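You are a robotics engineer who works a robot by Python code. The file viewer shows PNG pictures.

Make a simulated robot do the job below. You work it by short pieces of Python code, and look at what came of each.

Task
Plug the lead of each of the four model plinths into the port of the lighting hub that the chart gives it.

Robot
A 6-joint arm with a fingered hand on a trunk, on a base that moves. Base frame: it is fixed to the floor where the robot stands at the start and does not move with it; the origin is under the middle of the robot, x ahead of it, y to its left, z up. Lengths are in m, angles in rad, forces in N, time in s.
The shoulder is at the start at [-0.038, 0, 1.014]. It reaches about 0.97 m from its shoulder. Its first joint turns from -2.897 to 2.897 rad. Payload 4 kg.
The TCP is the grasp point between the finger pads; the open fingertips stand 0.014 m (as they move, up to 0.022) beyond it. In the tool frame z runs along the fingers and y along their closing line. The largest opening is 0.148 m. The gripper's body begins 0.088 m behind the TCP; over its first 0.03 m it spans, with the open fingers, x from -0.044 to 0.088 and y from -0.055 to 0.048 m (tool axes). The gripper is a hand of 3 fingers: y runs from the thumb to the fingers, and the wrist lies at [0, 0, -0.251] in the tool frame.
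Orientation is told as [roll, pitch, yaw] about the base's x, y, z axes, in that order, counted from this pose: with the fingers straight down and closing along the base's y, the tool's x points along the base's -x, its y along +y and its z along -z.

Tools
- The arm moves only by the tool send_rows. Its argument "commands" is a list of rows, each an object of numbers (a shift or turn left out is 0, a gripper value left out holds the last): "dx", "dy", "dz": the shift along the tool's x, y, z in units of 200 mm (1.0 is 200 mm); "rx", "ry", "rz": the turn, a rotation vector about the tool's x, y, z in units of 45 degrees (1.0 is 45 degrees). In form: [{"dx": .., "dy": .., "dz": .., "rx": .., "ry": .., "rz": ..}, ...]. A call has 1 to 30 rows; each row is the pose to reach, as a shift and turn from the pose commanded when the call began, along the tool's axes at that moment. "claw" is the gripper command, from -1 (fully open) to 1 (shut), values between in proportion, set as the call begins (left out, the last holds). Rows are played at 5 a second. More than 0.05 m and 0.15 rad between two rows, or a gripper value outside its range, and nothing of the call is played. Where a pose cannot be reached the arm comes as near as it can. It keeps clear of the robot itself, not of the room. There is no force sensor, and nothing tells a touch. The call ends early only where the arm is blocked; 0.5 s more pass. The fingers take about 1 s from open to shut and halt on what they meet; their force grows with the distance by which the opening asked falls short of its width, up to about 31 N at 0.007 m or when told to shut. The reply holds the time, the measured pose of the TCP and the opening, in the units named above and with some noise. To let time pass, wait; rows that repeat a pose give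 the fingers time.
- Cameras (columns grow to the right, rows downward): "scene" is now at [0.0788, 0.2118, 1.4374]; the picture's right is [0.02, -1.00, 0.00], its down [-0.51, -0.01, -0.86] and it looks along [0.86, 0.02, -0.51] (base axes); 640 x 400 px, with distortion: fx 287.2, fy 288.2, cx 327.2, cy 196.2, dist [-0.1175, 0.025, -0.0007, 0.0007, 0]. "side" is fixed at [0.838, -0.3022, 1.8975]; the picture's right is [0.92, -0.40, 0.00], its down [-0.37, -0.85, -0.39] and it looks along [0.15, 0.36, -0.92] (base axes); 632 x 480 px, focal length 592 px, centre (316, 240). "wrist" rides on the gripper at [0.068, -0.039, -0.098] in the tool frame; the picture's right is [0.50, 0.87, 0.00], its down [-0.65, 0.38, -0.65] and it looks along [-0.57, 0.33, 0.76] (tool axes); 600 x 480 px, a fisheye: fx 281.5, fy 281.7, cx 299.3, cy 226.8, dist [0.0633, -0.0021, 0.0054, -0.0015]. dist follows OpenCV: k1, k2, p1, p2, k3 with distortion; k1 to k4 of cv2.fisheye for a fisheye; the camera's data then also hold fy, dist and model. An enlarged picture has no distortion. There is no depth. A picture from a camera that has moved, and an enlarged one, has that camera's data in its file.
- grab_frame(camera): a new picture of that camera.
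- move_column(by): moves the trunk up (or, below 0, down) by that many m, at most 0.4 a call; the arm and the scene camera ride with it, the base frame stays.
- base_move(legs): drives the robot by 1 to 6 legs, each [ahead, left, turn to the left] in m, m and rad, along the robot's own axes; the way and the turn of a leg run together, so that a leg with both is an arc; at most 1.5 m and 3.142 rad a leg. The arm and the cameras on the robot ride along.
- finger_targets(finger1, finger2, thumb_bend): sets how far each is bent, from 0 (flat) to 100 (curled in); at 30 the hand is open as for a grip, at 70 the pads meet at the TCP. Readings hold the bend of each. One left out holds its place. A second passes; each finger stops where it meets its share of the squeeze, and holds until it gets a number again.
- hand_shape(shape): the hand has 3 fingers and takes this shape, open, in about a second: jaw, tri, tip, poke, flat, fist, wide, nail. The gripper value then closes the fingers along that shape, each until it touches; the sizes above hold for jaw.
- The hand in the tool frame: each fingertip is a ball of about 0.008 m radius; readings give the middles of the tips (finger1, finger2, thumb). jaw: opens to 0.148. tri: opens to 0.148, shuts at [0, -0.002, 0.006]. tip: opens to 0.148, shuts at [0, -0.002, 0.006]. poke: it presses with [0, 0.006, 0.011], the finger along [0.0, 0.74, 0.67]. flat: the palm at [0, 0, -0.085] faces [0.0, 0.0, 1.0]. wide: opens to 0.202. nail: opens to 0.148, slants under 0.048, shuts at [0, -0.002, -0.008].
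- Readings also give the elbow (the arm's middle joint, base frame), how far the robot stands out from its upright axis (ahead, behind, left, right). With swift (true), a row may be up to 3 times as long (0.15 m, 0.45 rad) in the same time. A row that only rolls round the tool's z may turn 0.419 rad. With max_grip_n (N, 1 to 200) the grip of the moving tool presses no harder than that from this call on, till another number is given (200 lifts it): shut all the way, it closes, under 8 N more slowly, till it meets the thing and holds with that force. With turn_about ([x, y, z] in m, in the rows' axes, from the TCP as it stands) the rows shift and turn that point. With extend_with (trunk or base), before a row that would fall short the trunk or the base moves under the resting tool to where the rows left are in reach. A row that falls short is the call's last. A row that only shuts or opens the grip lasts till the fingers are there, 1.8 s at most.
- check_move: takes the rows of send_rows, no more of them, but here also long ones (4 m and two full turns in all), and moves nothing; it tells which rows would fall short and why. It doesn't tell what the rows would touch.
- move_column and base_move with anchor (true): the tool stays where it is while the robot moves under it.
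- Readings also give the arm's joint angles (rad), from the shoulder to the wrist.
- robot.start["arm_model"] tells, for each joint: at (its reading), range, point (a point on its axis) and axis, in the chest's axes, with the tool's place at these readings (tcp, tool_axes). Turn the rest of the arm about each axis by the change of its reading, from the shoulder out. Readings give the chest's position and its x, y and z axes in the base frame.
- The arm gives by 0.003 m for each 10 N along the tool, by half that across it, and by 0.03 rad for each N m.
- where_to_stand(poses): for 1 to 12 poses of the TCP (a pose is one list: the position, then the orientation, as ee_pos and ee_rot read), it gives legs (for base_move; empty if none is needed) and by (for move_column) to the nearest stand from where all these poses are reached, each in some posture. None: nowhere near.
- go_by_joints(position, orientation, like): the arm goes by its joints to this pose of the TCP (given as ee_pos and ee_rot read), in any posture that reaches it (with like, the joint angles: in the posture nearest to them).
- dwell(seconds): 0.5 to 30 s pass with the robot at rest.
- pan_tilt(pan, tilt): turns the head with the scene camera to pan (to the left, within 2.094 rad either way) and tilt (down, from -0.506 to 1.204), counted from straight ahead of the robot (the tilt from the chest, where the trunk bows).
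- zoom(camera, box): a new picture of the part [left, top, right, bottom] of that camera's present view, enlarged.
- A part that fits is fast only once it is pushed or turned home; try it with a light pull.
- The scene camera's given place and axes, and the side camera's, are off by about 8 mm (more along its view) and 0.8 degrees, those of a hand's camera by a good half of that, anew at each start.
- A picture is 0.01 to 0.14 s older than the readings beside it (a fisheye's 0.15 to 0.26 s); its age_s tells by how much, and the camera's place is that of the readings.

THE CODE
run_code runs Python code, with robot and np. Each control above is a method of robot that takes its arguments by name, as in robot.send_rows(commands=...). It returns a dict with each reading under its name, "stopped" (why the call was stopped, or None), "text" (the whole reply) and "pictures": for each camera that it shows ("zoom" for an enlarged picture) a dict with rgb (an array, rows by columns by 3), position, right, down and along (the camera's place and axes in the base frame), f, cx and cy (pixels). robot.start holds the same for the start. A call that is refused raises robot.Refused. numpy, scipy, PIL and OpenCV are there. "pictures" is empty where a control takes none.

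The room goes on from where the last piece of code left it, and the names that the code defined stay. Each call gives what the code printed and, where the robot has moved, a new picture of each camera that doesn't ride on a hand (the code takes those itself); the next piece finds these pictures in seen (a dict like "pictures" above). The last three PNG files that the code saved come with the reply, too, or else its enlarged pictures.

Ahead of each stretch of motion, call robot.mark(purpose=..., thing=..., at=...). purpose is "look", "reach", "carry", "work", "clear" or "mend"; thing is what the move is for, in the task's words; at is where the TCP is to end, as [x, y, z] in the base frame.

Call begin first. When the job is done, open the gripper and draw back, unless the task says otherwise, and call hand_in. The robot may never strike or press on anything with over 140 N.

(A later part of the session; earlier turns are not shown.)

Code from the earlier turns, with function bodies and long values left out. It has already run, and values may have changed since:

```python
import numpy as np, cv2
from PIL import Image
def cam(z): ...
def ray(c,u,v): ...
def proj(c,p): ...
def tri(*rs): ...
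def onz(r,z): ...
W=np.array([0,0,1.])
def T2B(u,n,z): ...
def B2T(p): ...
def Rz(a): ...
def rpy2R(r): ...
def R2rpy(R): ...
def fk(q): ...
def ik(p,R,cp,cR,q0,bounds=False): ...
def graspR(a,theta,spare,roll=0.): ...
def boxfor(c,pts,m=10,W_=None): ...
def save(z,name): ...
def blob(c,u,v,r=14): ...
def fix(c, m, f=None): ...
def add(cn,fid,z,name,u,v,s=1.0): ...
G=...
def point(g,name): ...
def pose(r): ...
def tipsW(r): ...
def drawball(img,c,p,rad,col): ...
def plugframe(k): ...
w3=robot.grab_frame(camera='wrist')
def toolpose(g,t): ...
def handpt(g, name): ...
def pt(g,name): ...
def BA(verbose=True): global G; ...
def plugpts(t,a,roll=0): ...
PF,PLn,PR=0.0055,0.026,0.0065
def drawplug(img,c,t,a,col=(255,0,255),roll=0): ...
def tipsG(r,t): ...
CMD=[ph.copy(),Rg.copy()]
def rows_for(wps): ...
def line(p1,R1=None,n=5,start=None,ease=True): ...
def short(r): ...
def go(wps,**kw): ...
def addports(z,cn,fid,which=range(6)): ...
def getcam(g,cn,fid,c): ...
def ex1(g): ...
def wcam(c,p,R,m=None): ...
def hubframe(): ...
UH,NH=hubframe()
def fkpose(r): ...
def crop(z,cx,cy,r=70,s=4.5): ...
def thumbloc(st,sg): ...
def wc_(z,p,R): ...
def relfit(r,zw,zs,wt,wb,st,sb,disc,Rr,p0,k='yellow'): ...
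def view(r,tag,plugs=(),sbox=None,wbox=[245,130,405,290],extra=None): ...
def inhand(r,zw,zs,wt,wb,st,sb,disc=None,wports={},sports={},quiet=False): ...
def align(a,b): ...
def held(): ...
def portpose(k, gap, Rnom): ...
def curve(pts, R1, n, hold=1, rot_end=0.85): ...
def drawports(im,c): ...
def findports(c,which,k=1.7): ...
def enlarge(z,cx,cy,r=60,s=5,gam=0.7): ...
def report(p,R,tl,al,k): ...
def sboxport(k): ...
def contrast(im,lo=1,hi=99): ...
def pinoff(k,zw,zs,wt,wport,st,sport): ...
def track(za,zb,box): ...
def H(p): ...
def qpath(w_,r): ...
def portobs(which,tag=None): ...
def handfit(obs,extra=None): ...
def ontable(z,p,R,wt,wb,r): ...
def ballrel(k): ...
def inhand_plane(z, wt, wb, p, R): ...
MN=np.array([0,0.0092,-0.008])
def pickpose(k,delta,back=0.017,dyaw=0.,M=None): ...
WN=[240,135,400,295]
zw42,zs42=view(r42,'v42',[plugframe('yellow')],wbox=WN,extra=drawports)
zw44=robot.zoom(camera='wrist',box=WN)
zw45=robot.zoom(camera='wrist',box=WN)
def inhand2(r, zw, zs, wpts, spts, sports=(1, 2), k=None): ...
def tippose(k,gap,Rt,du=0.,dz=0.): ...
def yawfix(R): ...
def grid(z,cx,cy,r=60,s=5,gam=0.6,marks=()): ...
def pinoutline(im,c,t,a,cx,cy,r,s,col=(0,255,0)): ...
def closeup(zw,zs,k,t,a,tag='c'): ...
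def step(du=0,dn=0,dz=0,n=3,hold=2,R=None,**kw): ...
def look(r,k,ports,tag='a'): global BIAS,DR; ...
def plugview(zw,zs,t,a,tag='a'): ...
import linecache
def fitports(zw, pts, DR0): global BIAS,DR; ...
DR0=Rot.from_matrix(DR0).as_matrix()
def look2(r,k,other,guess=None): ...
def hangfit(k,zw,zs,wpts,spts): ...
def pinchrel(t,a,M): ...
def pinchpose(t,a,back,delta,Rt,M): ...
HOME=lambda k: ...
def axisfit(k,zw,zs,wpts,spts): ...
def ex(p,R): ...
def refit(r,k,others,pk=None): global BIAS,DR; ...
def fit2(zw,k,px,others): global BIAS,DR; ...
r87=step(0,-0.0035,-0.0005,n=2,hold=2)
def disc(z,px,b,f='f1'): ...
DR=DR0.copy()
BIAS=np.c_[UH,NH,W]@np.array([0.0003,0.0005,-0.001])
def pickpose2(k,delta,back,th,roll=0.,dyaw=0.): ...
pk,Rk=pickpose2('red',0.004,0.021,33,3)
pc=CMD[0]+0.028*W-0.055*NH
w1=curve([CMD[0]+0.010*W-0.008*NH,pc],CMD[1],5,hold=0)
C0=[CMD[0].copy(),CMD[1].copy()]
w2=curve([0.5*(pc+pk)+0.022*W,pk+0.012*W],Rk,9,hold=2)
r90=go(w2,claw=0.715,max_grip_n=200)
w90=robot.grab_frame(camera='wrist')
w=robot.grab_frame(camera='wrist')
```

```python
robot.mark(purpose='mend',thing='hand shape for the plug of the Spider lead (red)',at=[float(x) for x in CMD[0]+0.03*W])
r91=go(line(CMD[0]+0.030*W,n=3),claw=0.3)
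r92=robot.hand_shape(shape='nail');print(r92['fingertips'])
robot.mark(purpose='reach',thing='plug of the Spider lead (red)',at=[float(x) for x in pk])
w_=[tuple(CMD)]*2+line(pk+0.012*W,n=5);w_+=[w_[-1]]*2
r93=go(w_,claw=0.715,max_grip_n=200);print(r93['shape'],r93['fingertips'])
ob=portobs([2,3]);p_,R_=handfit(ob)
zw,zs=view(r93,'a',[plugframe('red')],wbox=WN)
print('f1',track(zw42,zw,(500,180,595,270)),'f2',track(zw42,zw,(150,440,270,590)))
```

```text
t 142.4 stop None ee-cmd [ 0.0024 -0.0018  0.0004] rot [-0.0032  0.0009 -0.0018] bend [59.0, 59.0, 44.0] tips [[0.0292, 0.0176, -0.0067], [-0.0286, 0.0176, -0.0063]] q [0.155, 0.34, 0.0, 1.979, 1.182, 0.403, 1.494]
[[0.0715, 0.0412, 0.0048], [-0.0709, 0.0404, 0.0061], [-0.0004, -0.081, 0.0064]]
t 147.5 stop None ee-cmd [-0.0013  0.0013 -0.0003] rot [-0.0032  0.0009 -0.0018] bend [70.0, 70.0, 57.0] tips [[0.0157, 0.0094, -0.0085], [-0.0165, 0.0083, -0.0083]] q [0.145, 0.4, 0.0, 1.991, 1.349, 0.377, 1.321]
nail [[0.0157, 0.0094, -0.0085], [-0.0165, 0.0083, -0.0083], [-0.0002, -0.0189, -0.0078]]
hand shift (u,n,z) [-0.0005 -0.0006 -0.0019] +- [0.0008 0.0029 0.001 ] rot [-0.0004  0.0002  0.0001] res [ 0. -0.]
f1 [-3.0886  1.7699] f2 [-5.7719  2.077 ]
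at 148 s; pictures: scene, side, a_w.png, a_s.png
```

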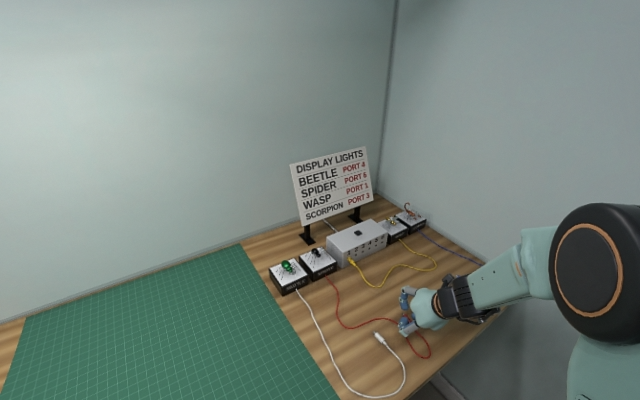

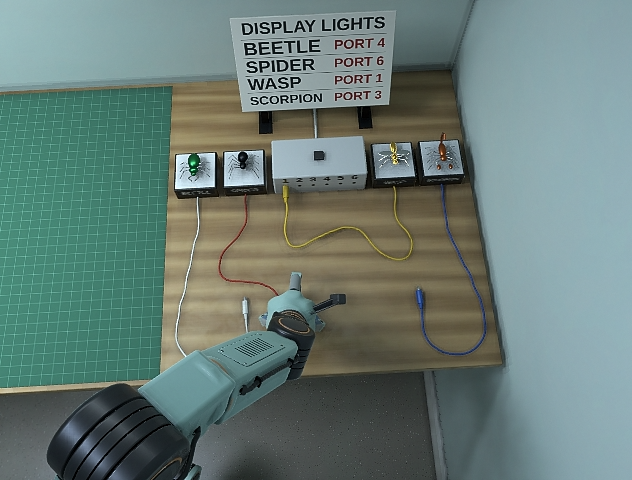

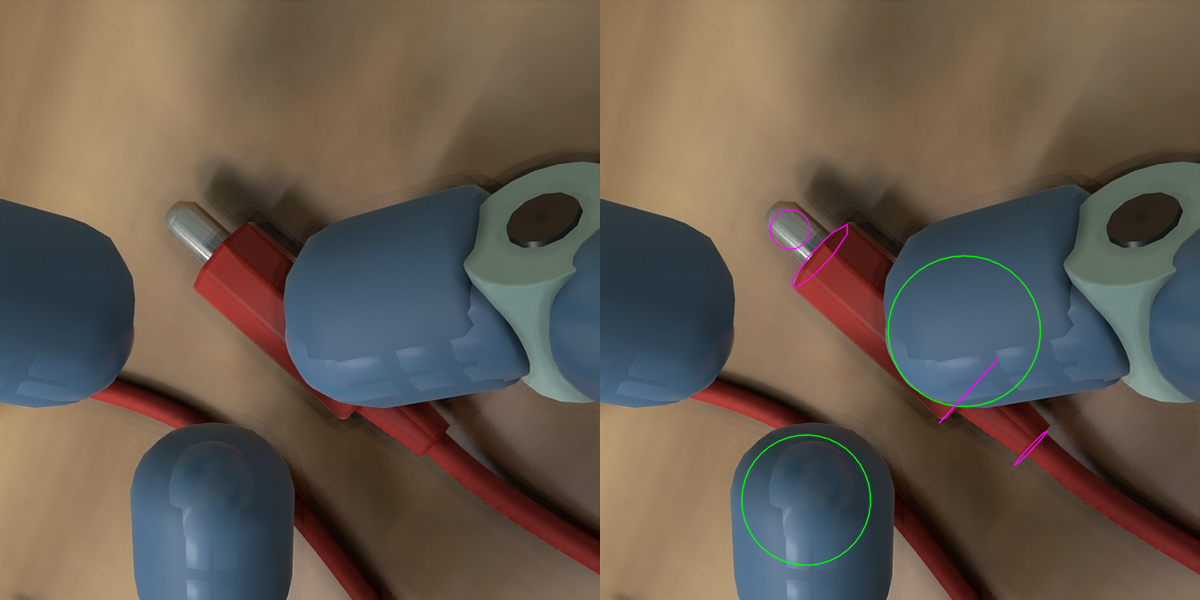

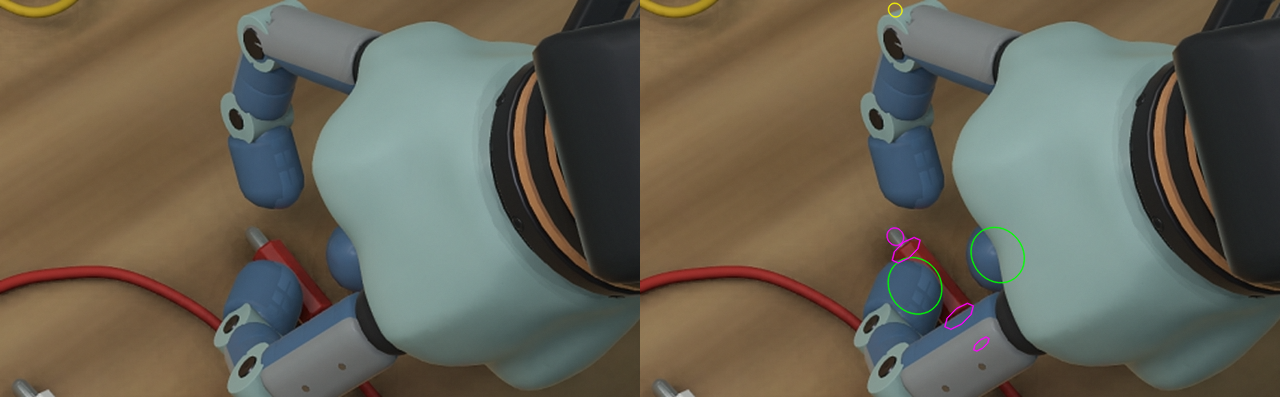

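```python
def farports(which,tag=None):
    p,R=CMD[0]+BIAS,DR@CMD[1];cf=wcam(cam(w3),p,R);out=[];ims=[]
    for i in which:
        P=point(G,f'p{i}');x=proj(cf,P)
        if not(12<x[0]<588 and 5<x[1]<470): continue
        z=robot.zoom(camera='wrist',box=[int(max(0,x[0]-25)),int(max(0,x[1]-25)),int(x[0]+25),int(x[1]+25)])
        c=wc_(z,p,R);x=proj(c,P);rr=int(1.5*max(np.linalg.norm(proj(c,P+0.0035*W)-x),np.linalg.norm(proj(c,P+0.0035*UH)-x))+8)
        try: b_=np.array(blob(c,*x,r=rr))
        except Exception: continue
        out.append((i,{'pictures':{'zoom':dict(cam(z))}},b_))
        im=c['rgb'].copy();cv2.circle(im,(int(b_[0]),int(b_[1])),5,(255,0,0),-1);cv2.circle(im,(int(x[0]),int(x[1])),5,(0,255,255),-1);ims.append(cv2.resize(im,(300,300)))
    if tag and ims: Image.fromarray(np.hstack(ims)).save(tag+'_p.png')
    return out
def plugfit(k,zw,wpts,ports):
    global BIAS,DR
    t,a=plugframe(k);DR=DR0.copy();ob=farports(ports,'a')
    ex=lambda p,R:np.concatenate([(proj(wc_(zw,p,R),t-d*a)-np.array(px))/3.0 for d,px in wpts.items()])
    p_,R_=handfit(ob,ex);BIAS=p_-CMD[0];DR=R_@CMD[1].T;print('bias',BIAS@np.c_[UH,NH,W]);pinchrel(t,a,MN)
Image.fromarray(np.hstack([grid(zw,205,240,60,5),grid(zw,400,420,60,5)])).save('o.png')
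plugfit('red',zw,{-0.0013:(182,216),0.0055:(222,254),0.042:(437,442)},[2,3])
zw,zs=view(r93,'a',[plugframe('red')],wbox=WN)
```

```text
hand shift (u,n,z) [-0.0016  0.0004 -0.0013] +- [0.0003 0.0003 0.0005] rot [-0.0037  0.001  -0.0038] res [ 0.5  0.  -0.2 -0.2  0.2  0.5 -0.4 -0.8 -0.4  0.9]
bias [-0.0013  0.0009 -0.0023]
pinch: right -0.0017 fwd -0.0209 up 0.0147
at 148 s; pictures: a_p.png, a_w.png, a_s.png
```

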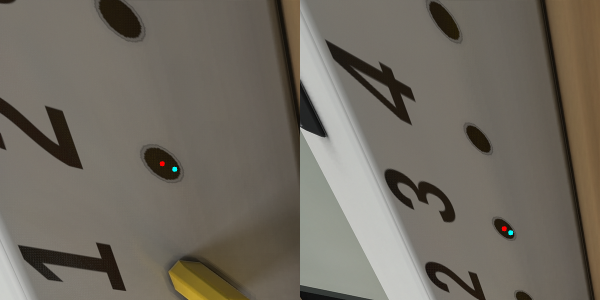

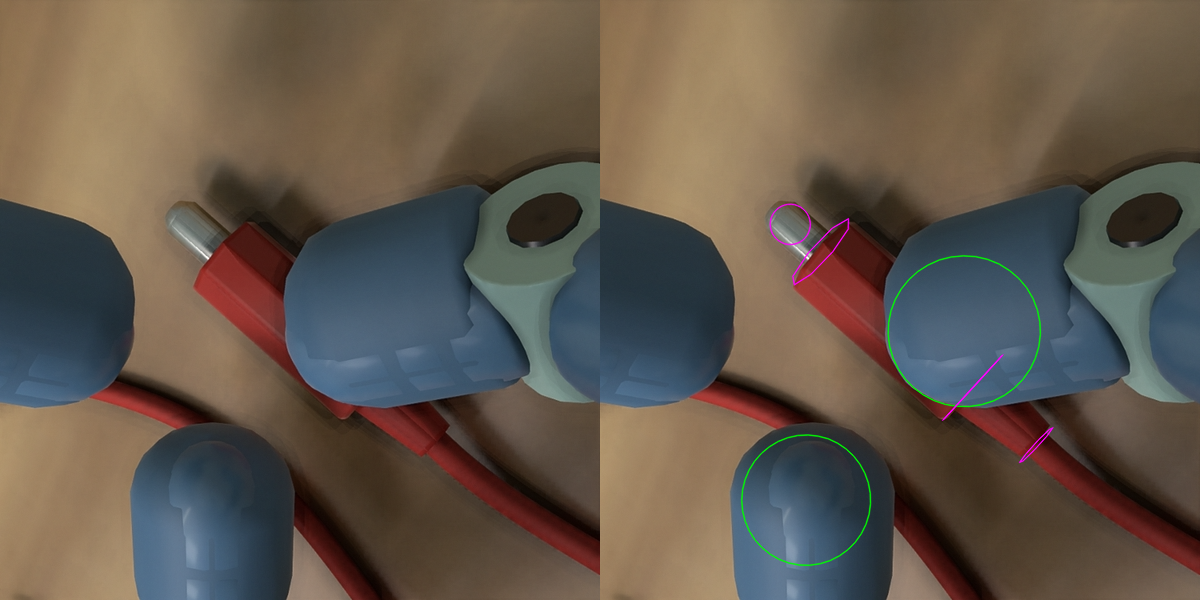

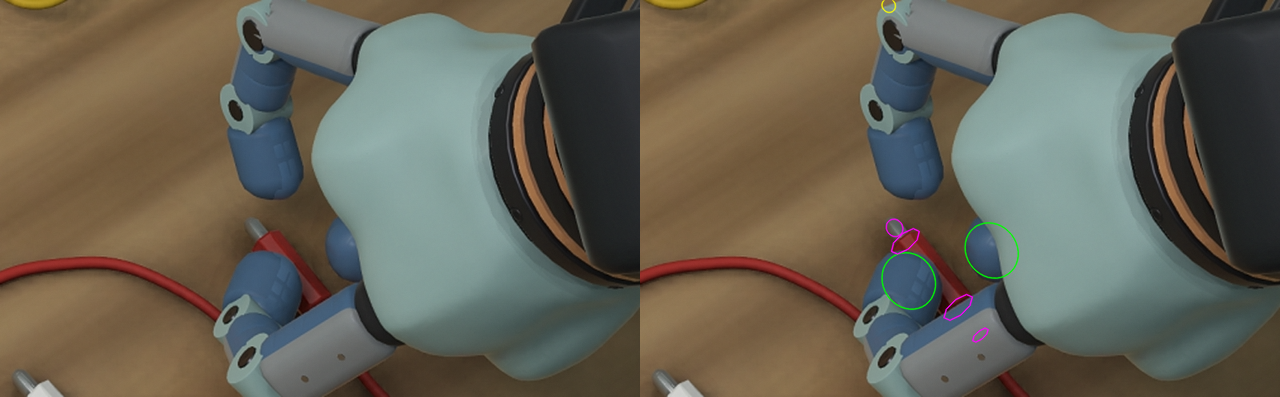

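```python
zwh=zw
t_,a_=plugframe('red');sd=np.cross(a_,W)
w_=line(CMD[0]+0.0017*sd-0.0104*W,n=3);w_+=[w_[-1]]*2
r94=go(w_,max_grip_n=6);print(r94['fingertips'])
zw,zs=view(r94,'a',[plugframe('red')],wbox=WN)
print('f1',track(zwh,zw,(500,180,595,270)),'f2',track(zwh,zw,(150,440,270,590)))
```

```text
t 148.6 stop None ee-cmd [-0.0001  0.0002  0.0005] rot [-0.0032  0.0009 -0.0018] bend [70.0, 70.0, 57.0] tips [[0.0157, 0.0094, -0.0085], [-0.0165, 0.0083, -0.0083]] q [0.15, 0.426, 0.0, 1.988, 1.4, 0.375, 1.262]
[[0.0157, 0.0094, -0.0085], [-0.0165, 0.0083, -0.0083], [-0.0002, -0.0189, -0.0078]]
f1 [ 0.0125 -0.0148] f2 [ 0.8775 -1.5563]
at 149 s; pictures: scene, side, a_w.png, a_s.png
```

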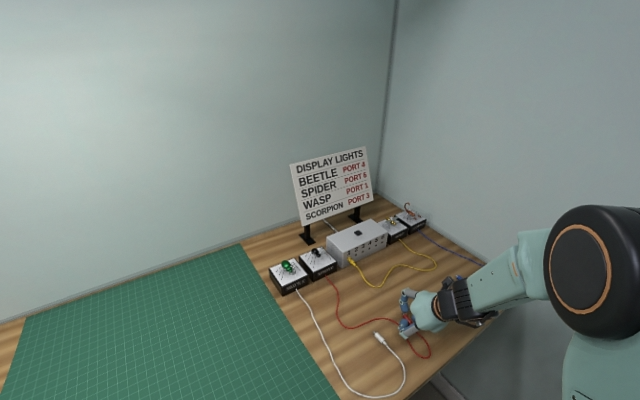

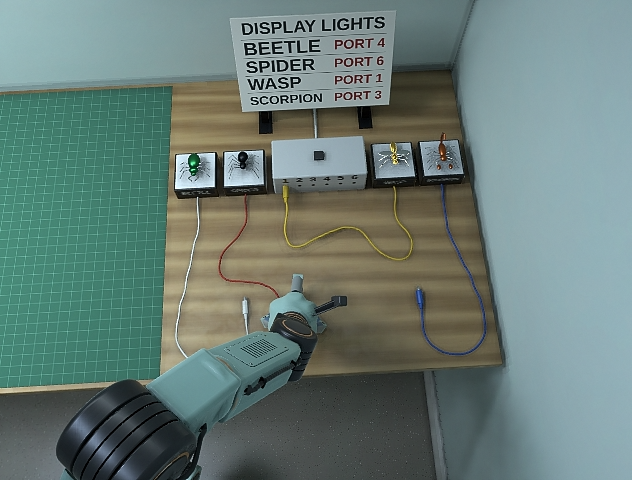

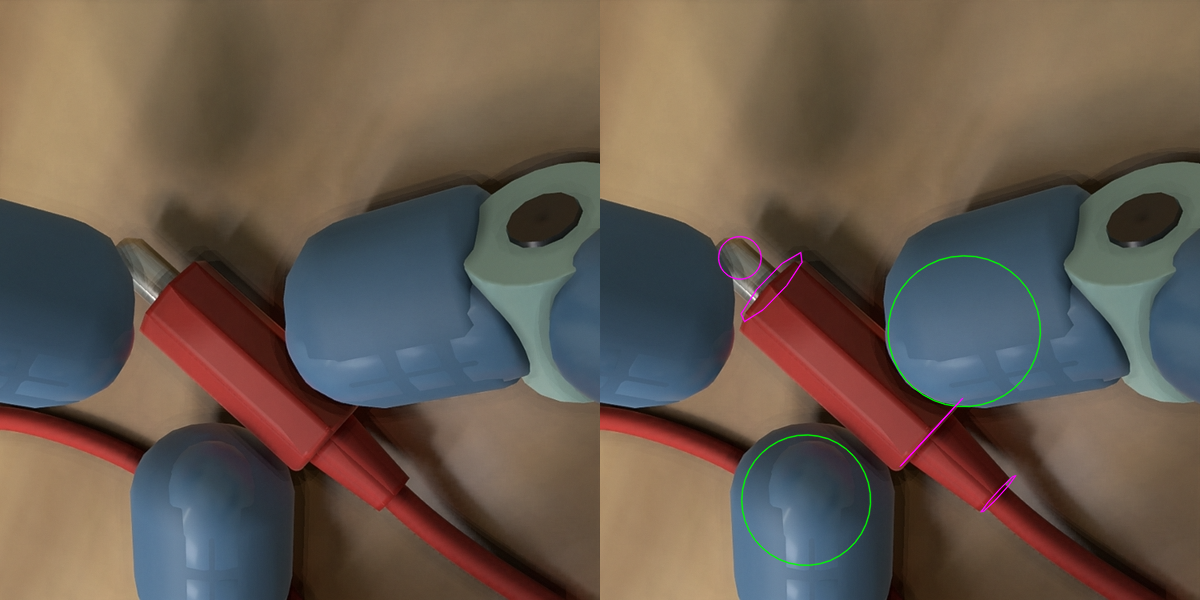

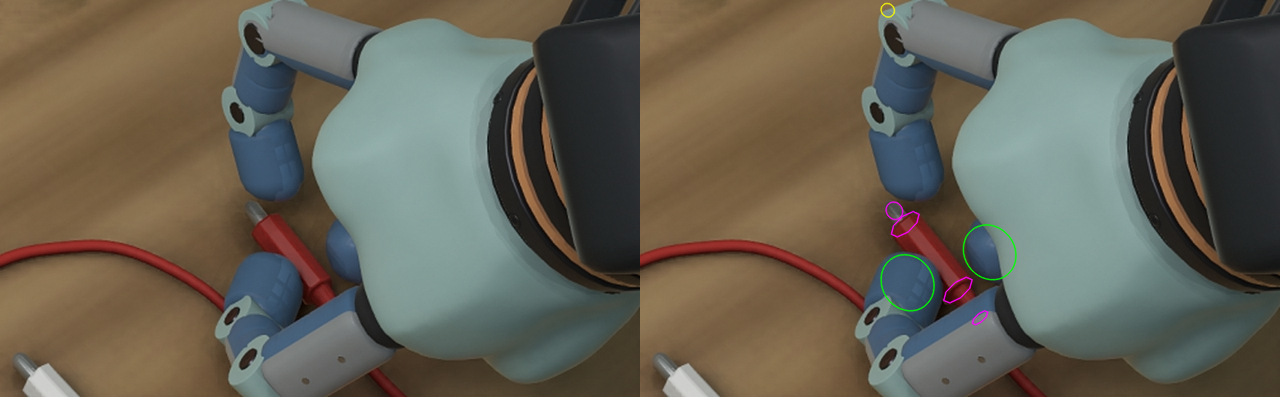

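```python
plugfit('red',zw,{0.0055:(168,296),0.0315:(328,439),0.042:(395,497)},[2,3])
print('f2',track(zwh,zw,(165,450,260,590)))
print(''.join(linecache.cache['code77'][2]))
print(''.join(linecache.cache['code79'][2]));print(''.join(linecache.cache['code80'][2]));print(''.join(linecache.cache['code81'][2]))
```

```text
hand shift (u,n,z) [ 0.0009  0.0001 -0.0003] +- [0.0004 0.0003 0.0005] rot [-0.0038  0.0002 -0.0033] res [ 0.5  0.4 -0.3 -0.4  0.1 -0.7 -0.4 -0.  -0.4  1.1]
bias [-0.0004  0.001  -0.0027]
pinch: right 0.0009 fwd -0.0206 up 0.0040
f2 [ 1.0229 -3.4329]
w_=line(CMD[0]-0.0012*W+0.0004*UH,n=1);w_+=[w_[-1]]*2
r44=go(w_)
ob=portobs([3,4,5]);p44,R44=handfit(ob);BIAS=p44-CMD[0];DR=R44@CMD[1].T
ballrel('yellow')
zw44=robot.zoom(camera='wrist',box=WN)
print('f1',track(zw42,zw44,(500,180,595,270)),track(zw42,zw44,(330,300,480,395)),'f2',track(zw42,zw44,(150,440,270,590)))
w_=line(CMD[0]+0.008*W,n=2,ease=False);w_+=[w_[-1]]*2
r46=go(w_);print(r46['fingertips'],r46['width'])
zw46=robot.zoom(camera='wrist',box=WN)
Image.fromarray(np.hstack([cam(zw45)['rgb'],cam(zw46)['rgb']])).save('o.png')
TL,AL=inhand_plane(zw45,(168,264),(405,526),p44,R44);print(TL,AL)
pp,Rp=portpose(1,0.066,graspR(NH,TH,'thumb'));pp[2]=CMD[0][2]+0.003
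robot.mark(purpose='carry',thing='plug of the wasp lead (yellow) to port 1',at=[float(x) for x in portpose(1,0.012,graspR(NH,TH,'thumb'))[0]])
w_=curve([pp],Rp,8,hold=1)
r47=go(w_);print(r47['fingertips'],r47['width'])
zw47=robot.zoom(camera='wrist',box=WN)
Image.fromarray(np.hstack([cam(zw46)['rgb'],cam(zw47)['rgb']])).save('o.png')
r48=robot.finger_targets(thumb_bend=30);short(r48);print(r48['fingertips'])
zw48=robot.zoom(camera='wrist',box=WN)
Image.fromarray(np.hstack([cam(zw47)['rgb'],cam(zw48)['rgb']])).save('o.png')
at 149 s; pictures: a_p.png
```

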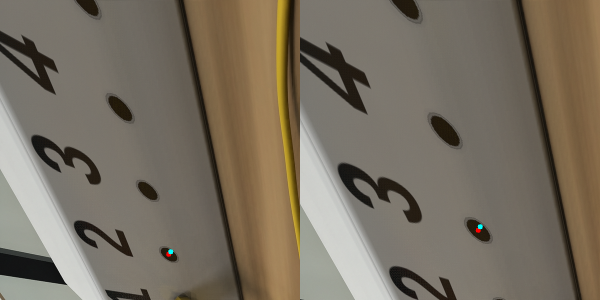

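```python
w_=line(CMD[0]-0.0014*W-0.0006*sd,n=1);w_+=[w_[-1]]*2
r95=go(w_);print(r95['fingertips'])
zw=robot.zoom(camera='wrist',box=WN)
print('f1',track(zwh,zw,(500,180,595,270)),track(zwh,zw,(330,300,480,395)),'f2',track(zwh,zw,(165,450,260,590)))
print('yellow was: f1',track(zw42,zw44,(500,180,595,270)),track(zw42,zw44,(330,300,480,395)),'f2',track(zw42,zw44,(165,450,260,590)))
Image.fromarray(np.hstack([cam(zw44)['rgb'],cam(zw)['rgb']])).save('o.png')
```

```text
t 149.3 stop None ee-cmd [-0.0008  0.0002  0.0007] rot [-0.005  -0.0003  0.0012] bend [70.0, 70.0, 57.0] tips [[0.0157, 0.0094, -0.0085], [-0.0165, 0.0083, -0.0083]] q [0.15, 0.428, 0.0, 1.988, 1.408, 0.374, 1.253]
[[0.0157, 0.0094, -0.0085], [-0.0165, 0.0083, -0.0083], [-0.0002, -0.0189, -0.0078]]
f1 [-2.3588 -0.0826] [-2.1516 -0.2879] f2 [ 0.1045 -0.3104]
yellow was: f1 [-6.2006 -2.2942] [-5.4852 -2.2054] f2 [-3.6609 -5.1776]
at 149 s; pictures: scene, side, o.png
```

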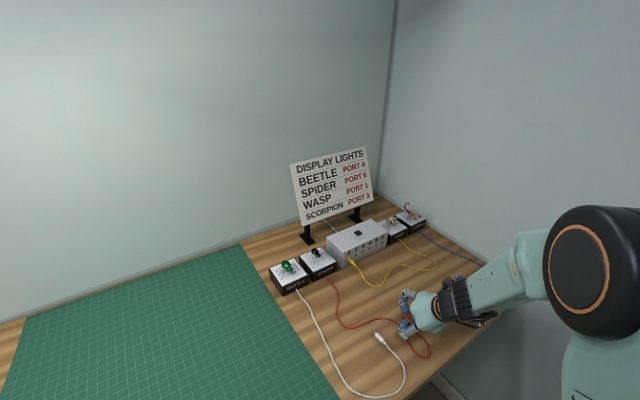

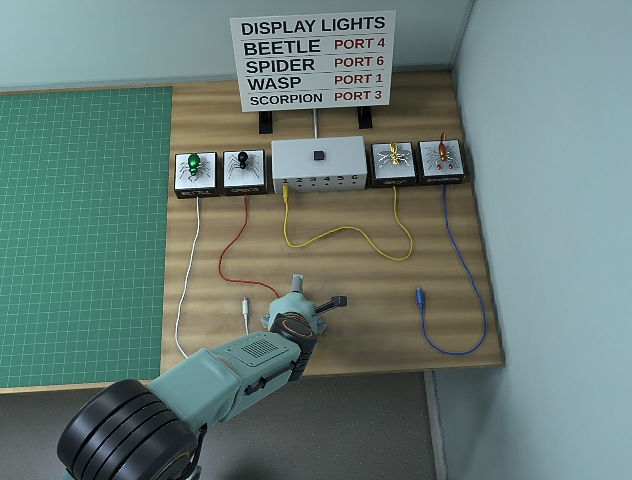

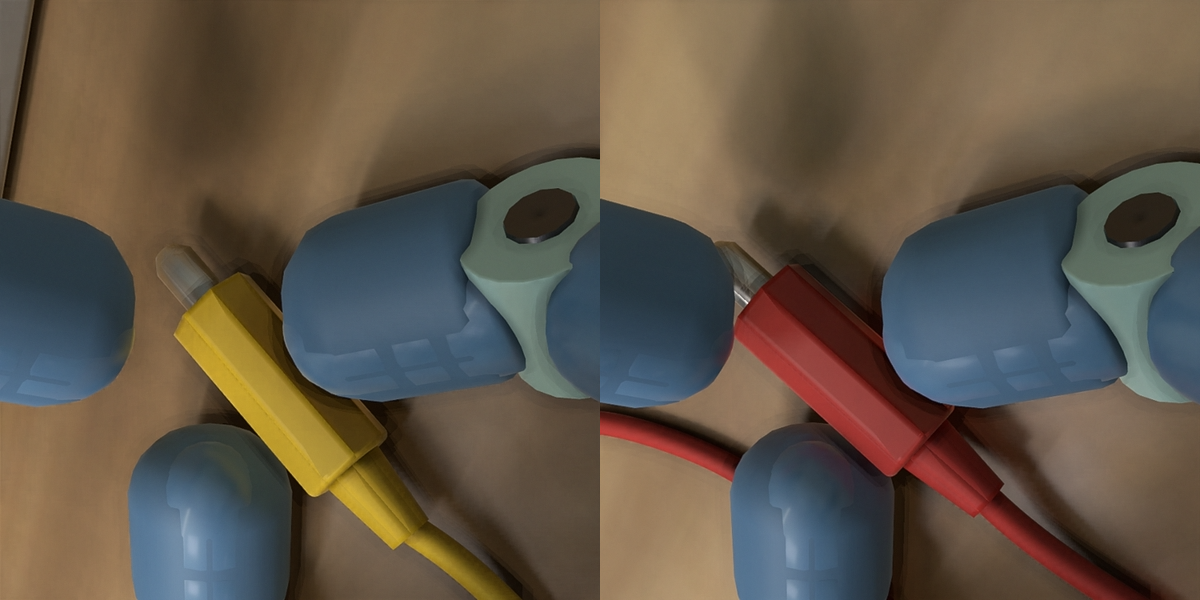

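```python
r96=go([tuple(CMD)]*5,claw=0.89,max_grip_n=5);print(r96['fingertips'],r96['width'])
zw96=robot.zoom(camera='wrist',box=WN)
Image.fromarray(np.hstack([cam(zw45)['rgb'],cam(zw96)['rgb']])).save('o.png')
```

```text
t 151.4 stop None ee-cmd [-0.0007  0.0003  0.0003] rot [-0.0023  0.0005 -0.0018] bend [72.0, 72.0, 61.0] tips [[0.0124, 0.0041, -0.0096], [-0.0129, 0.005, -0.0095]] q [0.15, 0.429, 0.0, 1.988, 1.412, 0.374, 1.25]
[[0.0124, 0.0041, -0.0096], [-0.0129, 0.005, -0.0095], [-0.0001, -0.0112, -0.0106]] 0.0107
at 151 s; pictures: scene, side, o.png
```

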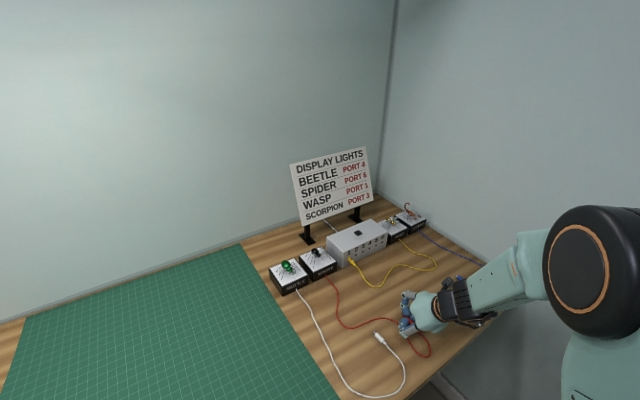

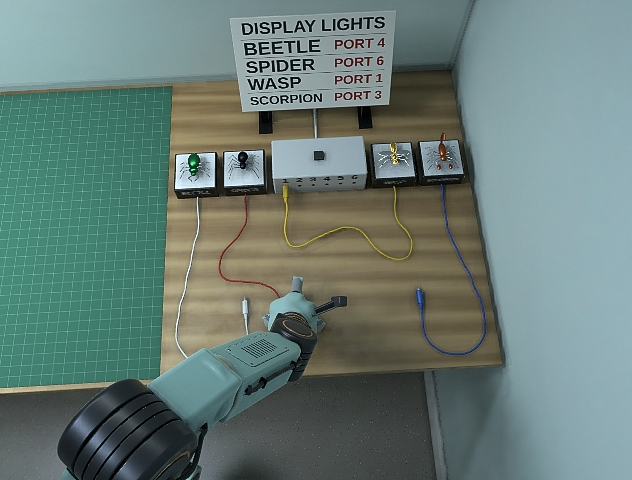

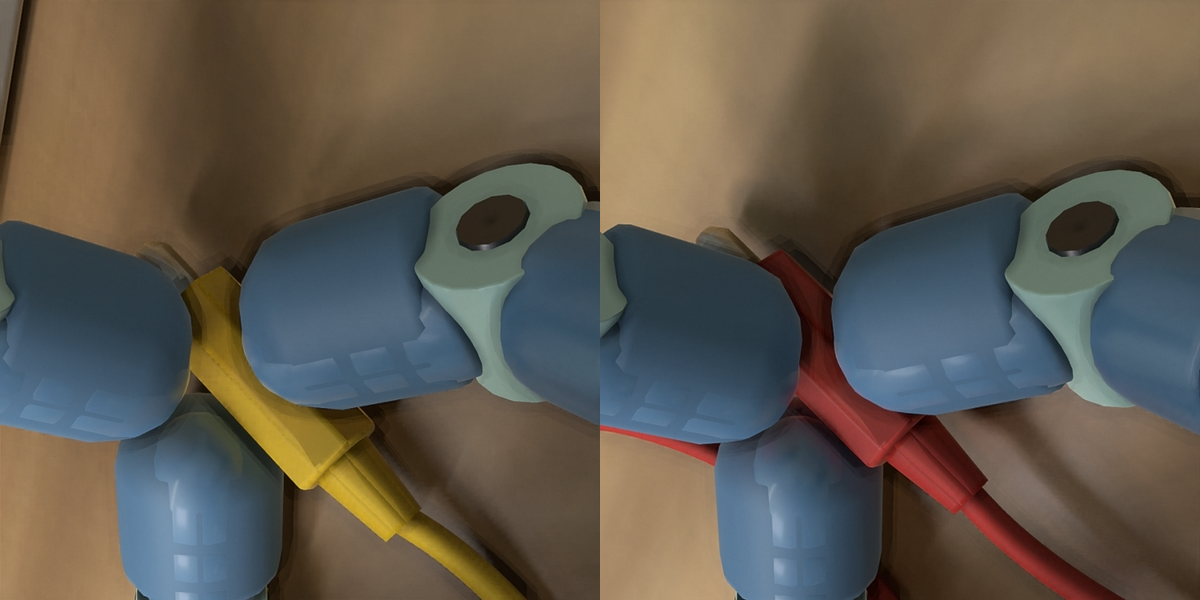

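```python
def HP(u,n,z): return point(G,'p1')+(u+0.07)*UH+n*NH+(z-0.8328)*W
pe,Re=HP(0.07,-0.10,0.826),graspR(NH,np.radians(36),'thumb')
robot.mark(purpose='carry',thing='plug of the Spider lead (red), to port 6',at=[float(x) for x in HP(0.07,-0.02,0.83)])
w_=line(CMD[0]+0.008*W,n=2,ease=False);w_+=[w_[-1]]*2
r97=go(w_);print(r97['fingertips'],r97['width'])
zw97=robot.zoom(camera='wrist',box=WN)
Image.fromarray(np.hstack([cam(zw96)['rgb'],cam(zw97)['rgb']])).save('o.png')
tc=lambda P,R:P-R@MN-BIAS
w_=curve([tc(HP(-0.02,-0.235,0.824),Re),tc(HP(0.055,-0.185,0.826),Re),tc(HP(0.07,-0.14,0.826),Re),tc(pe,Re)],DR.T@Re,18,hold=0)
qpath(w_[::2],r97)
R6=graspR(NH,np.radians(46),'thumb')
qpath([(tc(HP(0.07,n,0.829),R6),R6) for n in (-0.07,-0.025)],{**r97,'joint angles':r87['joint angles']})
```

```text
t 152.3 stop None ee-cmd [-0.0003  0.0023 -0.0001] rot [-0.0023  0.0005 -0.0018] bend [72.0, 72.0, 62.0] tips [[0.0111, 0.0053, -0.0083], [-0.0129, 0.005, -0.0095]] q [0.148, 0.412, 0.0, 1.988, 1.368, 0.377, 1.299]
[[0.0111, 0.0053, -0.0083], [-0.0129, 0.005, -0.0095], [0.0, -0.0091, -0.0102]] 0.0105
[0.16 0.42 1.98 1.36 0.39 1.3 ] 0.0 pinch [-0.0605 -0.2511  0.8164] thumb [-0.0462 -0.1684  0.8545]
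[0.17 0.43 1.93 1.28 0.41 1.36] 0.0 pinch [-0.0455 -0.2456  0.8204] thumb [-0.0324 -0.1629  0.859 ]
[0.2  0.47 1.84 1.19 0.45 1.43] 0.0 pinch [-0.0224 -0.2354  0.8244] thumb [-0.0113 -0.1527  0.8636]
[0.22 0.53 1.72 1.09 0.5  1.49] 0.0 pinch [ 0.0076 -0.2206  0.8255] thumb [ 0.0163 -0.138   0.8655]
[0.24 0.6  1.56 1.   0.56 1.57] 0.0 pinch [ 0.0391 -0.2013  0.8261] thumb [ 0.0451 -0.1189  0.867 ]
[0.24 0.68 1.42 0.92 0.61 1.64] 0.0 pinch [ 0.0591 -0.1767  0.8261] thumb [ 0.0625 -0.0945  0.8678]
[0.21 0.75 1.27 0.85 0.65 1.72] 0.0 pinch [ 0.0696 -0.1452  0.826 ] thumb [ 0.0705 -0.0634  0.8685]
[0.19 0.8  1.17 0.8  0.67 1.8 ] 0.0 pinch [ 0.0699 -0.12    0.826 ] thumb [ 0.0699 -0.0382  0.8687]
[0.17 0.83 1.1  0.76 0.68 1.86] 0.0 pinch [ 0.0699 -0.1036  0.826 ] thumb [ 0.0699 -0.0219  0.8687]
[0.17 0.87 1.09 1.07 0.63 1.6 ] 0.0 pinch [ 0.0699 -0.07    0.829 ] thumb [0.0704 0.0031 0.8852]
[0.12 0.99 0.84 0.91 0.67 1.82] 0.0 pinch [ 0.0699 -0.025   0.829 ] thumb [0.0704 0.0481 0.8852]
at 152 s; pictures: scene, side, o.png
```

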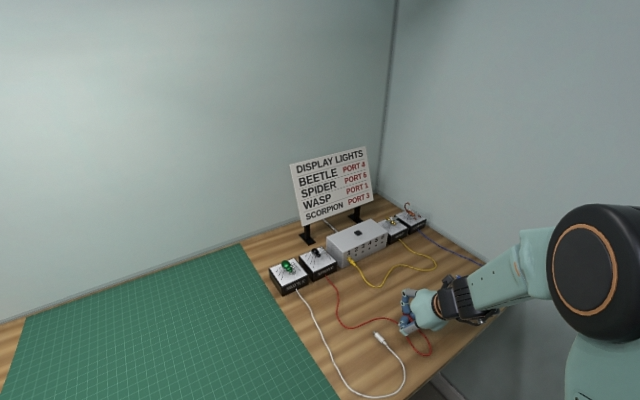

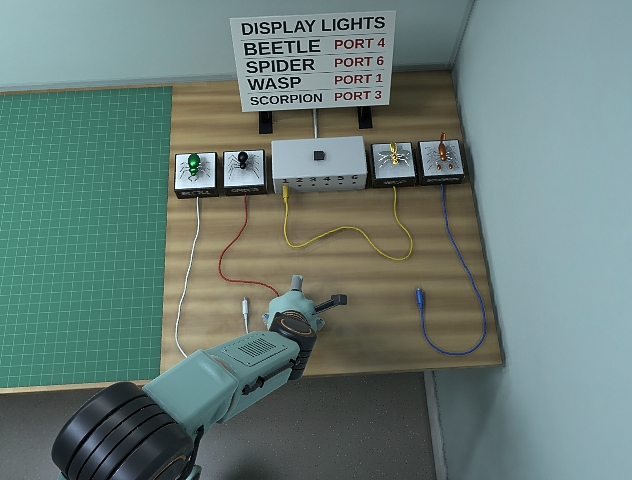

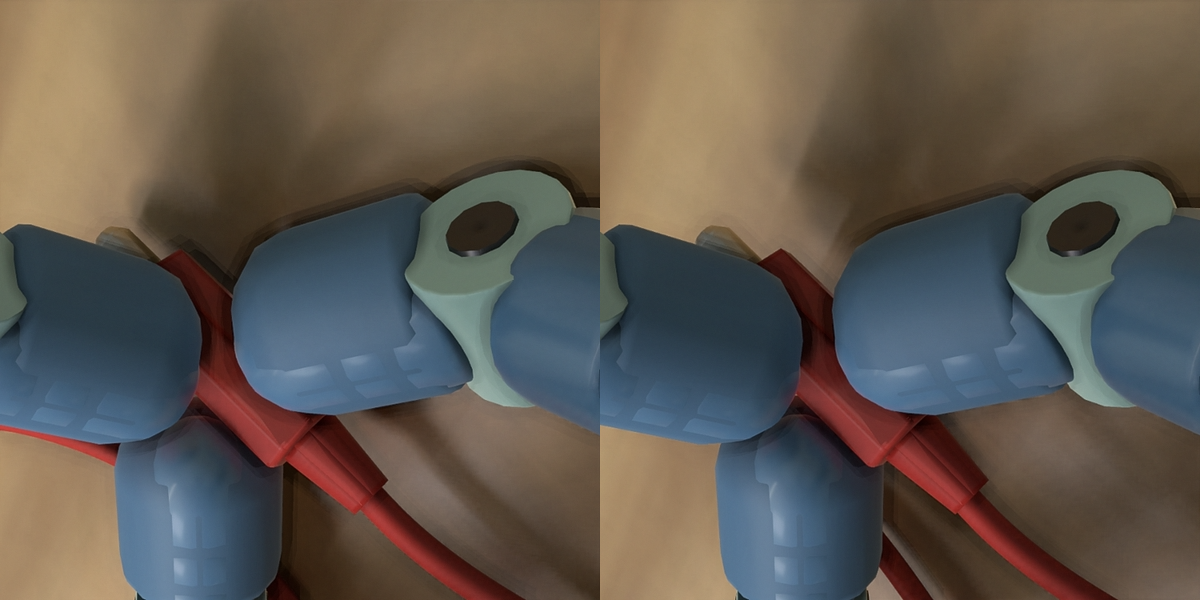

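```python
w_=curve([tc(HP(-0.02,-0.235,0.824),Re),tc(HP(0.055,-0.185,0.826),Re),tc(HP(0.07,-0.14,0.826),Re),tc(pe,Re)],DR.T@Re,18,hold=2)
r98=go(w_);print(r98['fingertips'],r98['width'])
zw98=robot.zoom(camera='wrist',box=WN)
Image.fromarray(np.hstack([cam(zw97)['rgb'],cam(zw98)['rgb']])).save('o.png')
```

```text
t 156.4 stop None ee-cmd [ 0.0004  0.0002 -0.0008] rot [ 0.0008 -0.0023 -0.0003] bend [72.0, 72.0, 62.0] tips [[0.0111, 0.0053, -0.0083], [-0.0124, 0.0063, -0.0078]] q [0.164, 0.84, 0.0, 1.08, 0.747, 0.684, 1.873]
[[0.0111, 0.0053, -0.0083], [-0.0124, 0.0063, -0.0078], [0.0, -0.0091, -0.0102]] 0.0104
at 156 s; pictures: scene, side, o.png
```

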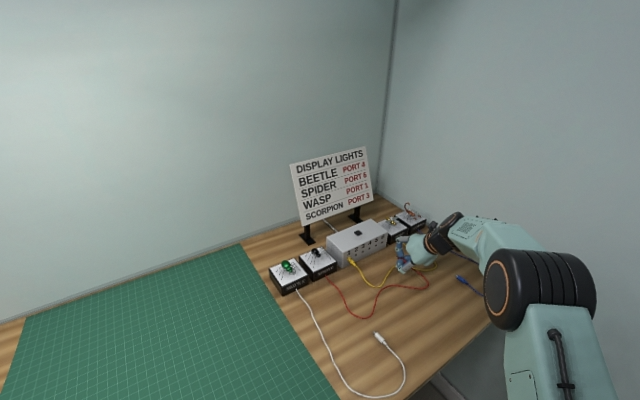

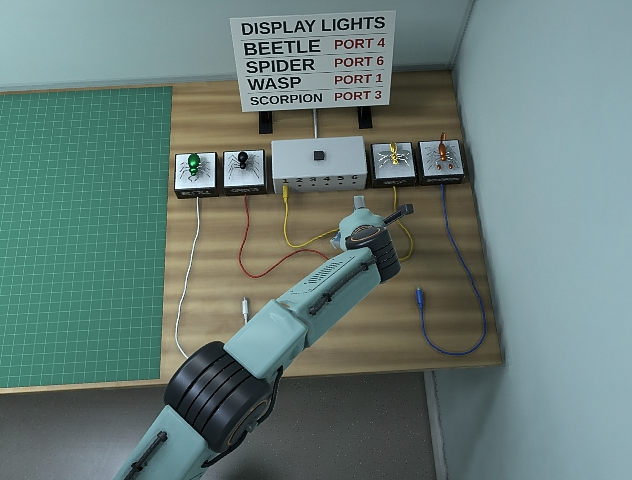

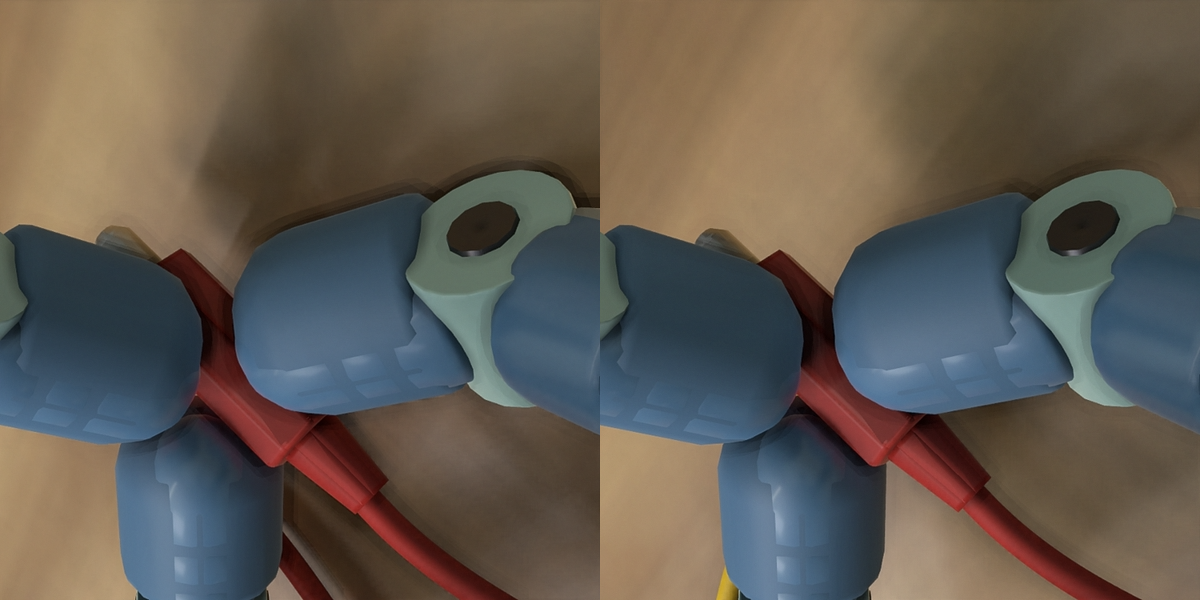

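```python
r99=robot.finger_targets(thumb_bend=30);short(r99);print(r99['fingertips'])
R6=graspR(NH,np.radians(44),'thumb')
w_=line(tc(HP(0.07,-0.088,0.834),R6),DR.T@R6,5);w_+=[w_[-1]]*2
r100=go(w_,max_grip_n=20);print(r100['fingertips'])
DR=DR0.copy();ob=portobs([4,5,6],'a');p_,R_=handfit(ob);BIAS=p_-CMD[0];DR=R_@CMD[1].T
zw,zs=view(r100,'a',[],wbox=WN,extra=drawports)
```

```text
t 157.4 stop None ee-cmd [ 0.0004  0.0002 -0.0008] rot [ 0.0008 -0.0023 -0.0033] bend [73.0, 73.0, 57.0] tips [[0.0123, 0.0053, -0.0092], [-0.0127, 0.0057, -0.0085]] q [0.164, 0.838, 0.0, 1.08, 0.747, 0.684, 1.873]
[[0.0123, 0.0053, -0.0092], [-0.0127, 0.0057, -0.0085], [0.0003, -0.023, -0.0033]]
t 158.9 stop None ee-cmd [ 0.0004  0.0001 -0.0002] rot [-0.0005  0.0046 -0.0043] bend [73.0, 73.0, 31.0] tips [[0.0112, 0.0042, -0.0086], [-0.0127, 0.0057, -0.0085]] q [0.18, 0.829, 0.0, 1.143, 1.028, 0.641, 1.618]
[[0.0112, 0.0042, -0.0086], [-0.0127, 0.0057, -0.0085], [0.0001, -0.0666, 0.007]]
hand shift (u,n,z) [ 0.0007 -0.0001 -0.0005] +- [0.0002 0.0006 0.0005] rot [-0.0002 -0.0003  0.0002] res [ 0.1  0.  -0.1  0.1 -0.1 -0.1]
at 159 s; pictures: scene, side, a_p.png, a_w.png, a_s.png
```

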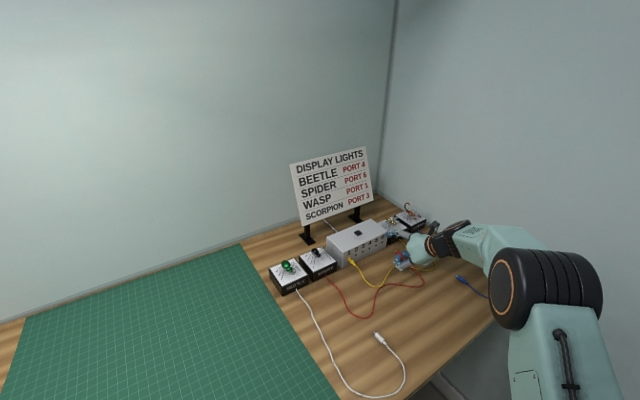

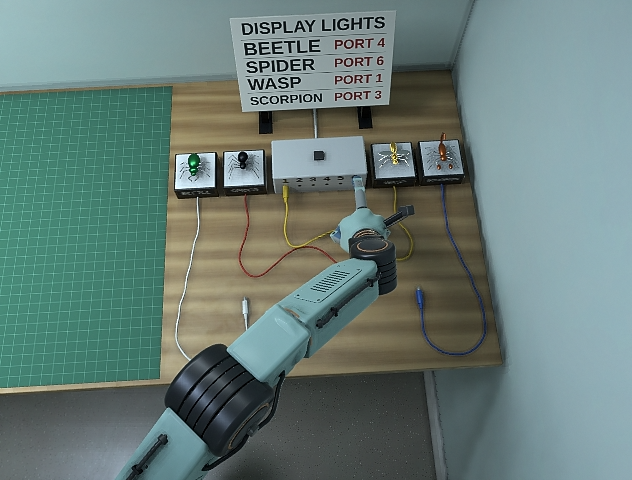

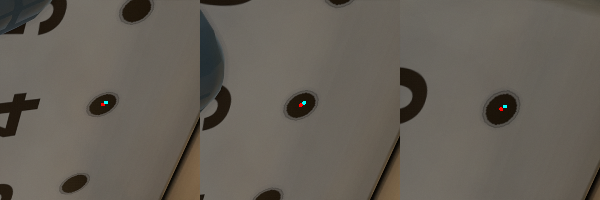

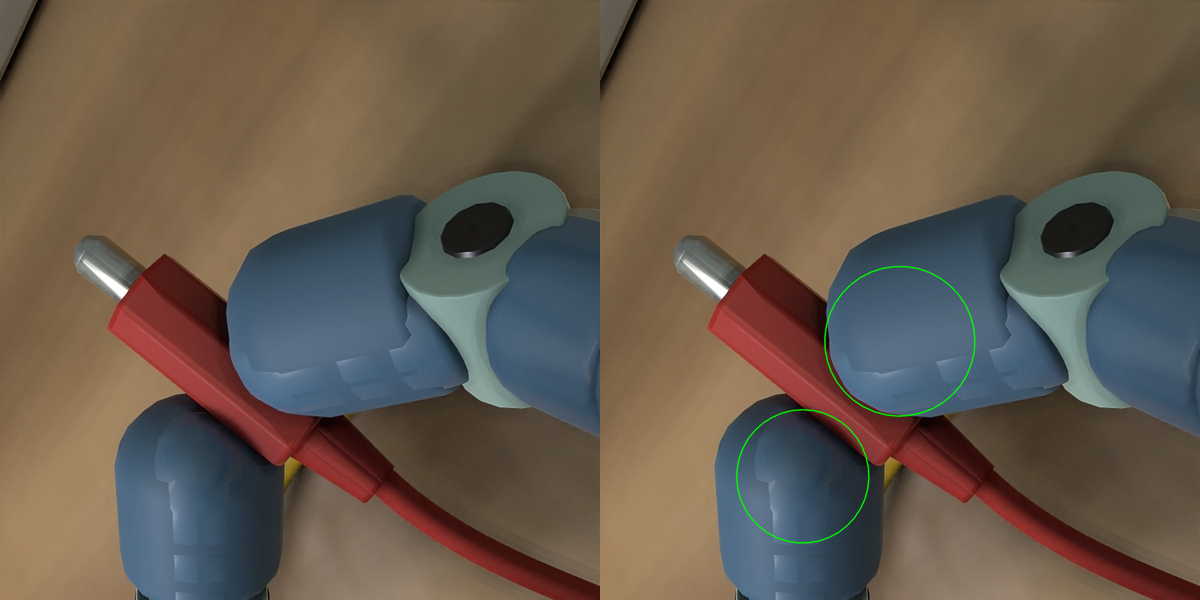

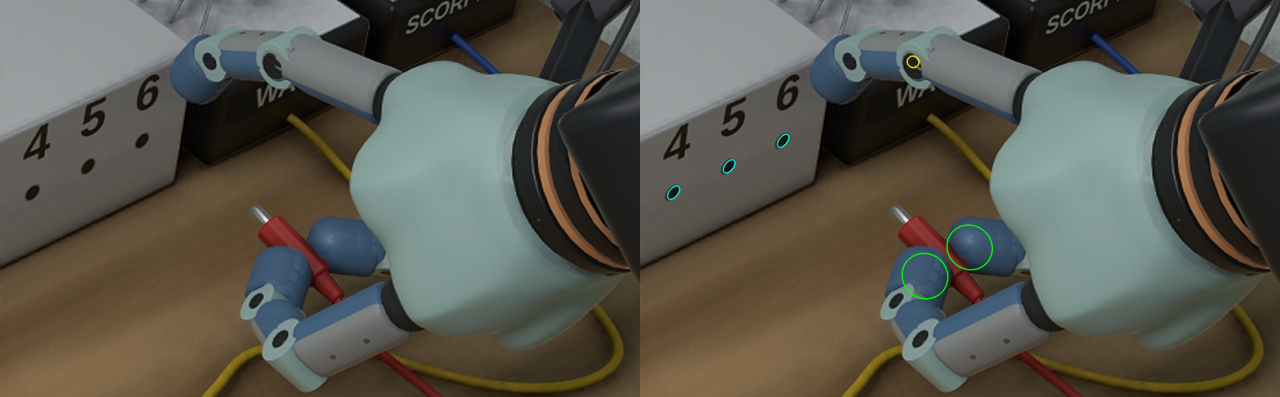

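```python
zw=robot.zoom(camera='wrist',box=WN)
Image.fromarray(np.hstack([grid(zw,120,275,60,5),grid(zs,298,255,60,5)])).save('o.png')
TL=np.array([0.002,-0.014,0.006])
TL2,AL2=inhand2(r100,zw,zs,{-0.0013:(92,255),0.0055:(137,291),0.0315:(310,438),0.042:(381,486)},{-0.0013:(257.5,211),0.0315:(322,277),0.042:(337,298)},sports=(4,5,6),k=6)
R=DR@CMD[1];t_,a_=CMD[0]+BIAS+R@TL2,R@AL2;plugview(zw,zs,t_,a_)
cw=wc_(zw,CMD[0]+BIAS,R);cs=getcam(G,'scene','sc1',cam(zs))
i1=grid(zw,110,270,50,6);pinoutline(i1,cw,t_,a_,110,270,50,6);i2=grid(zs,265,218,25,12);pinoutline(i2,cs,t_,a_,265,218,25,12)
Image.fromarray(np.hstack([i1,i2])).save('c.png')
```

```text
yaw(left+) 1.9 pitch 15.3 res [ 0.1  0.2 -0.4  0.1 -0.3 -3.   0.3  2.4 -0.  -0.7 -2.5  0.2  2.8  1.2
 -0.2 -0.5] scene shift [-1.1  0.1]
    ball: right 0.0104 fwd -0.0188 up 0.0029
    ball: right -0.0135 fwd -0.0194 up 0.0019
  pin to port: u 0.0007 gap 0.0585 z 0.0082
at 159 s; pictures: o.png, a_v.png, c.png
```

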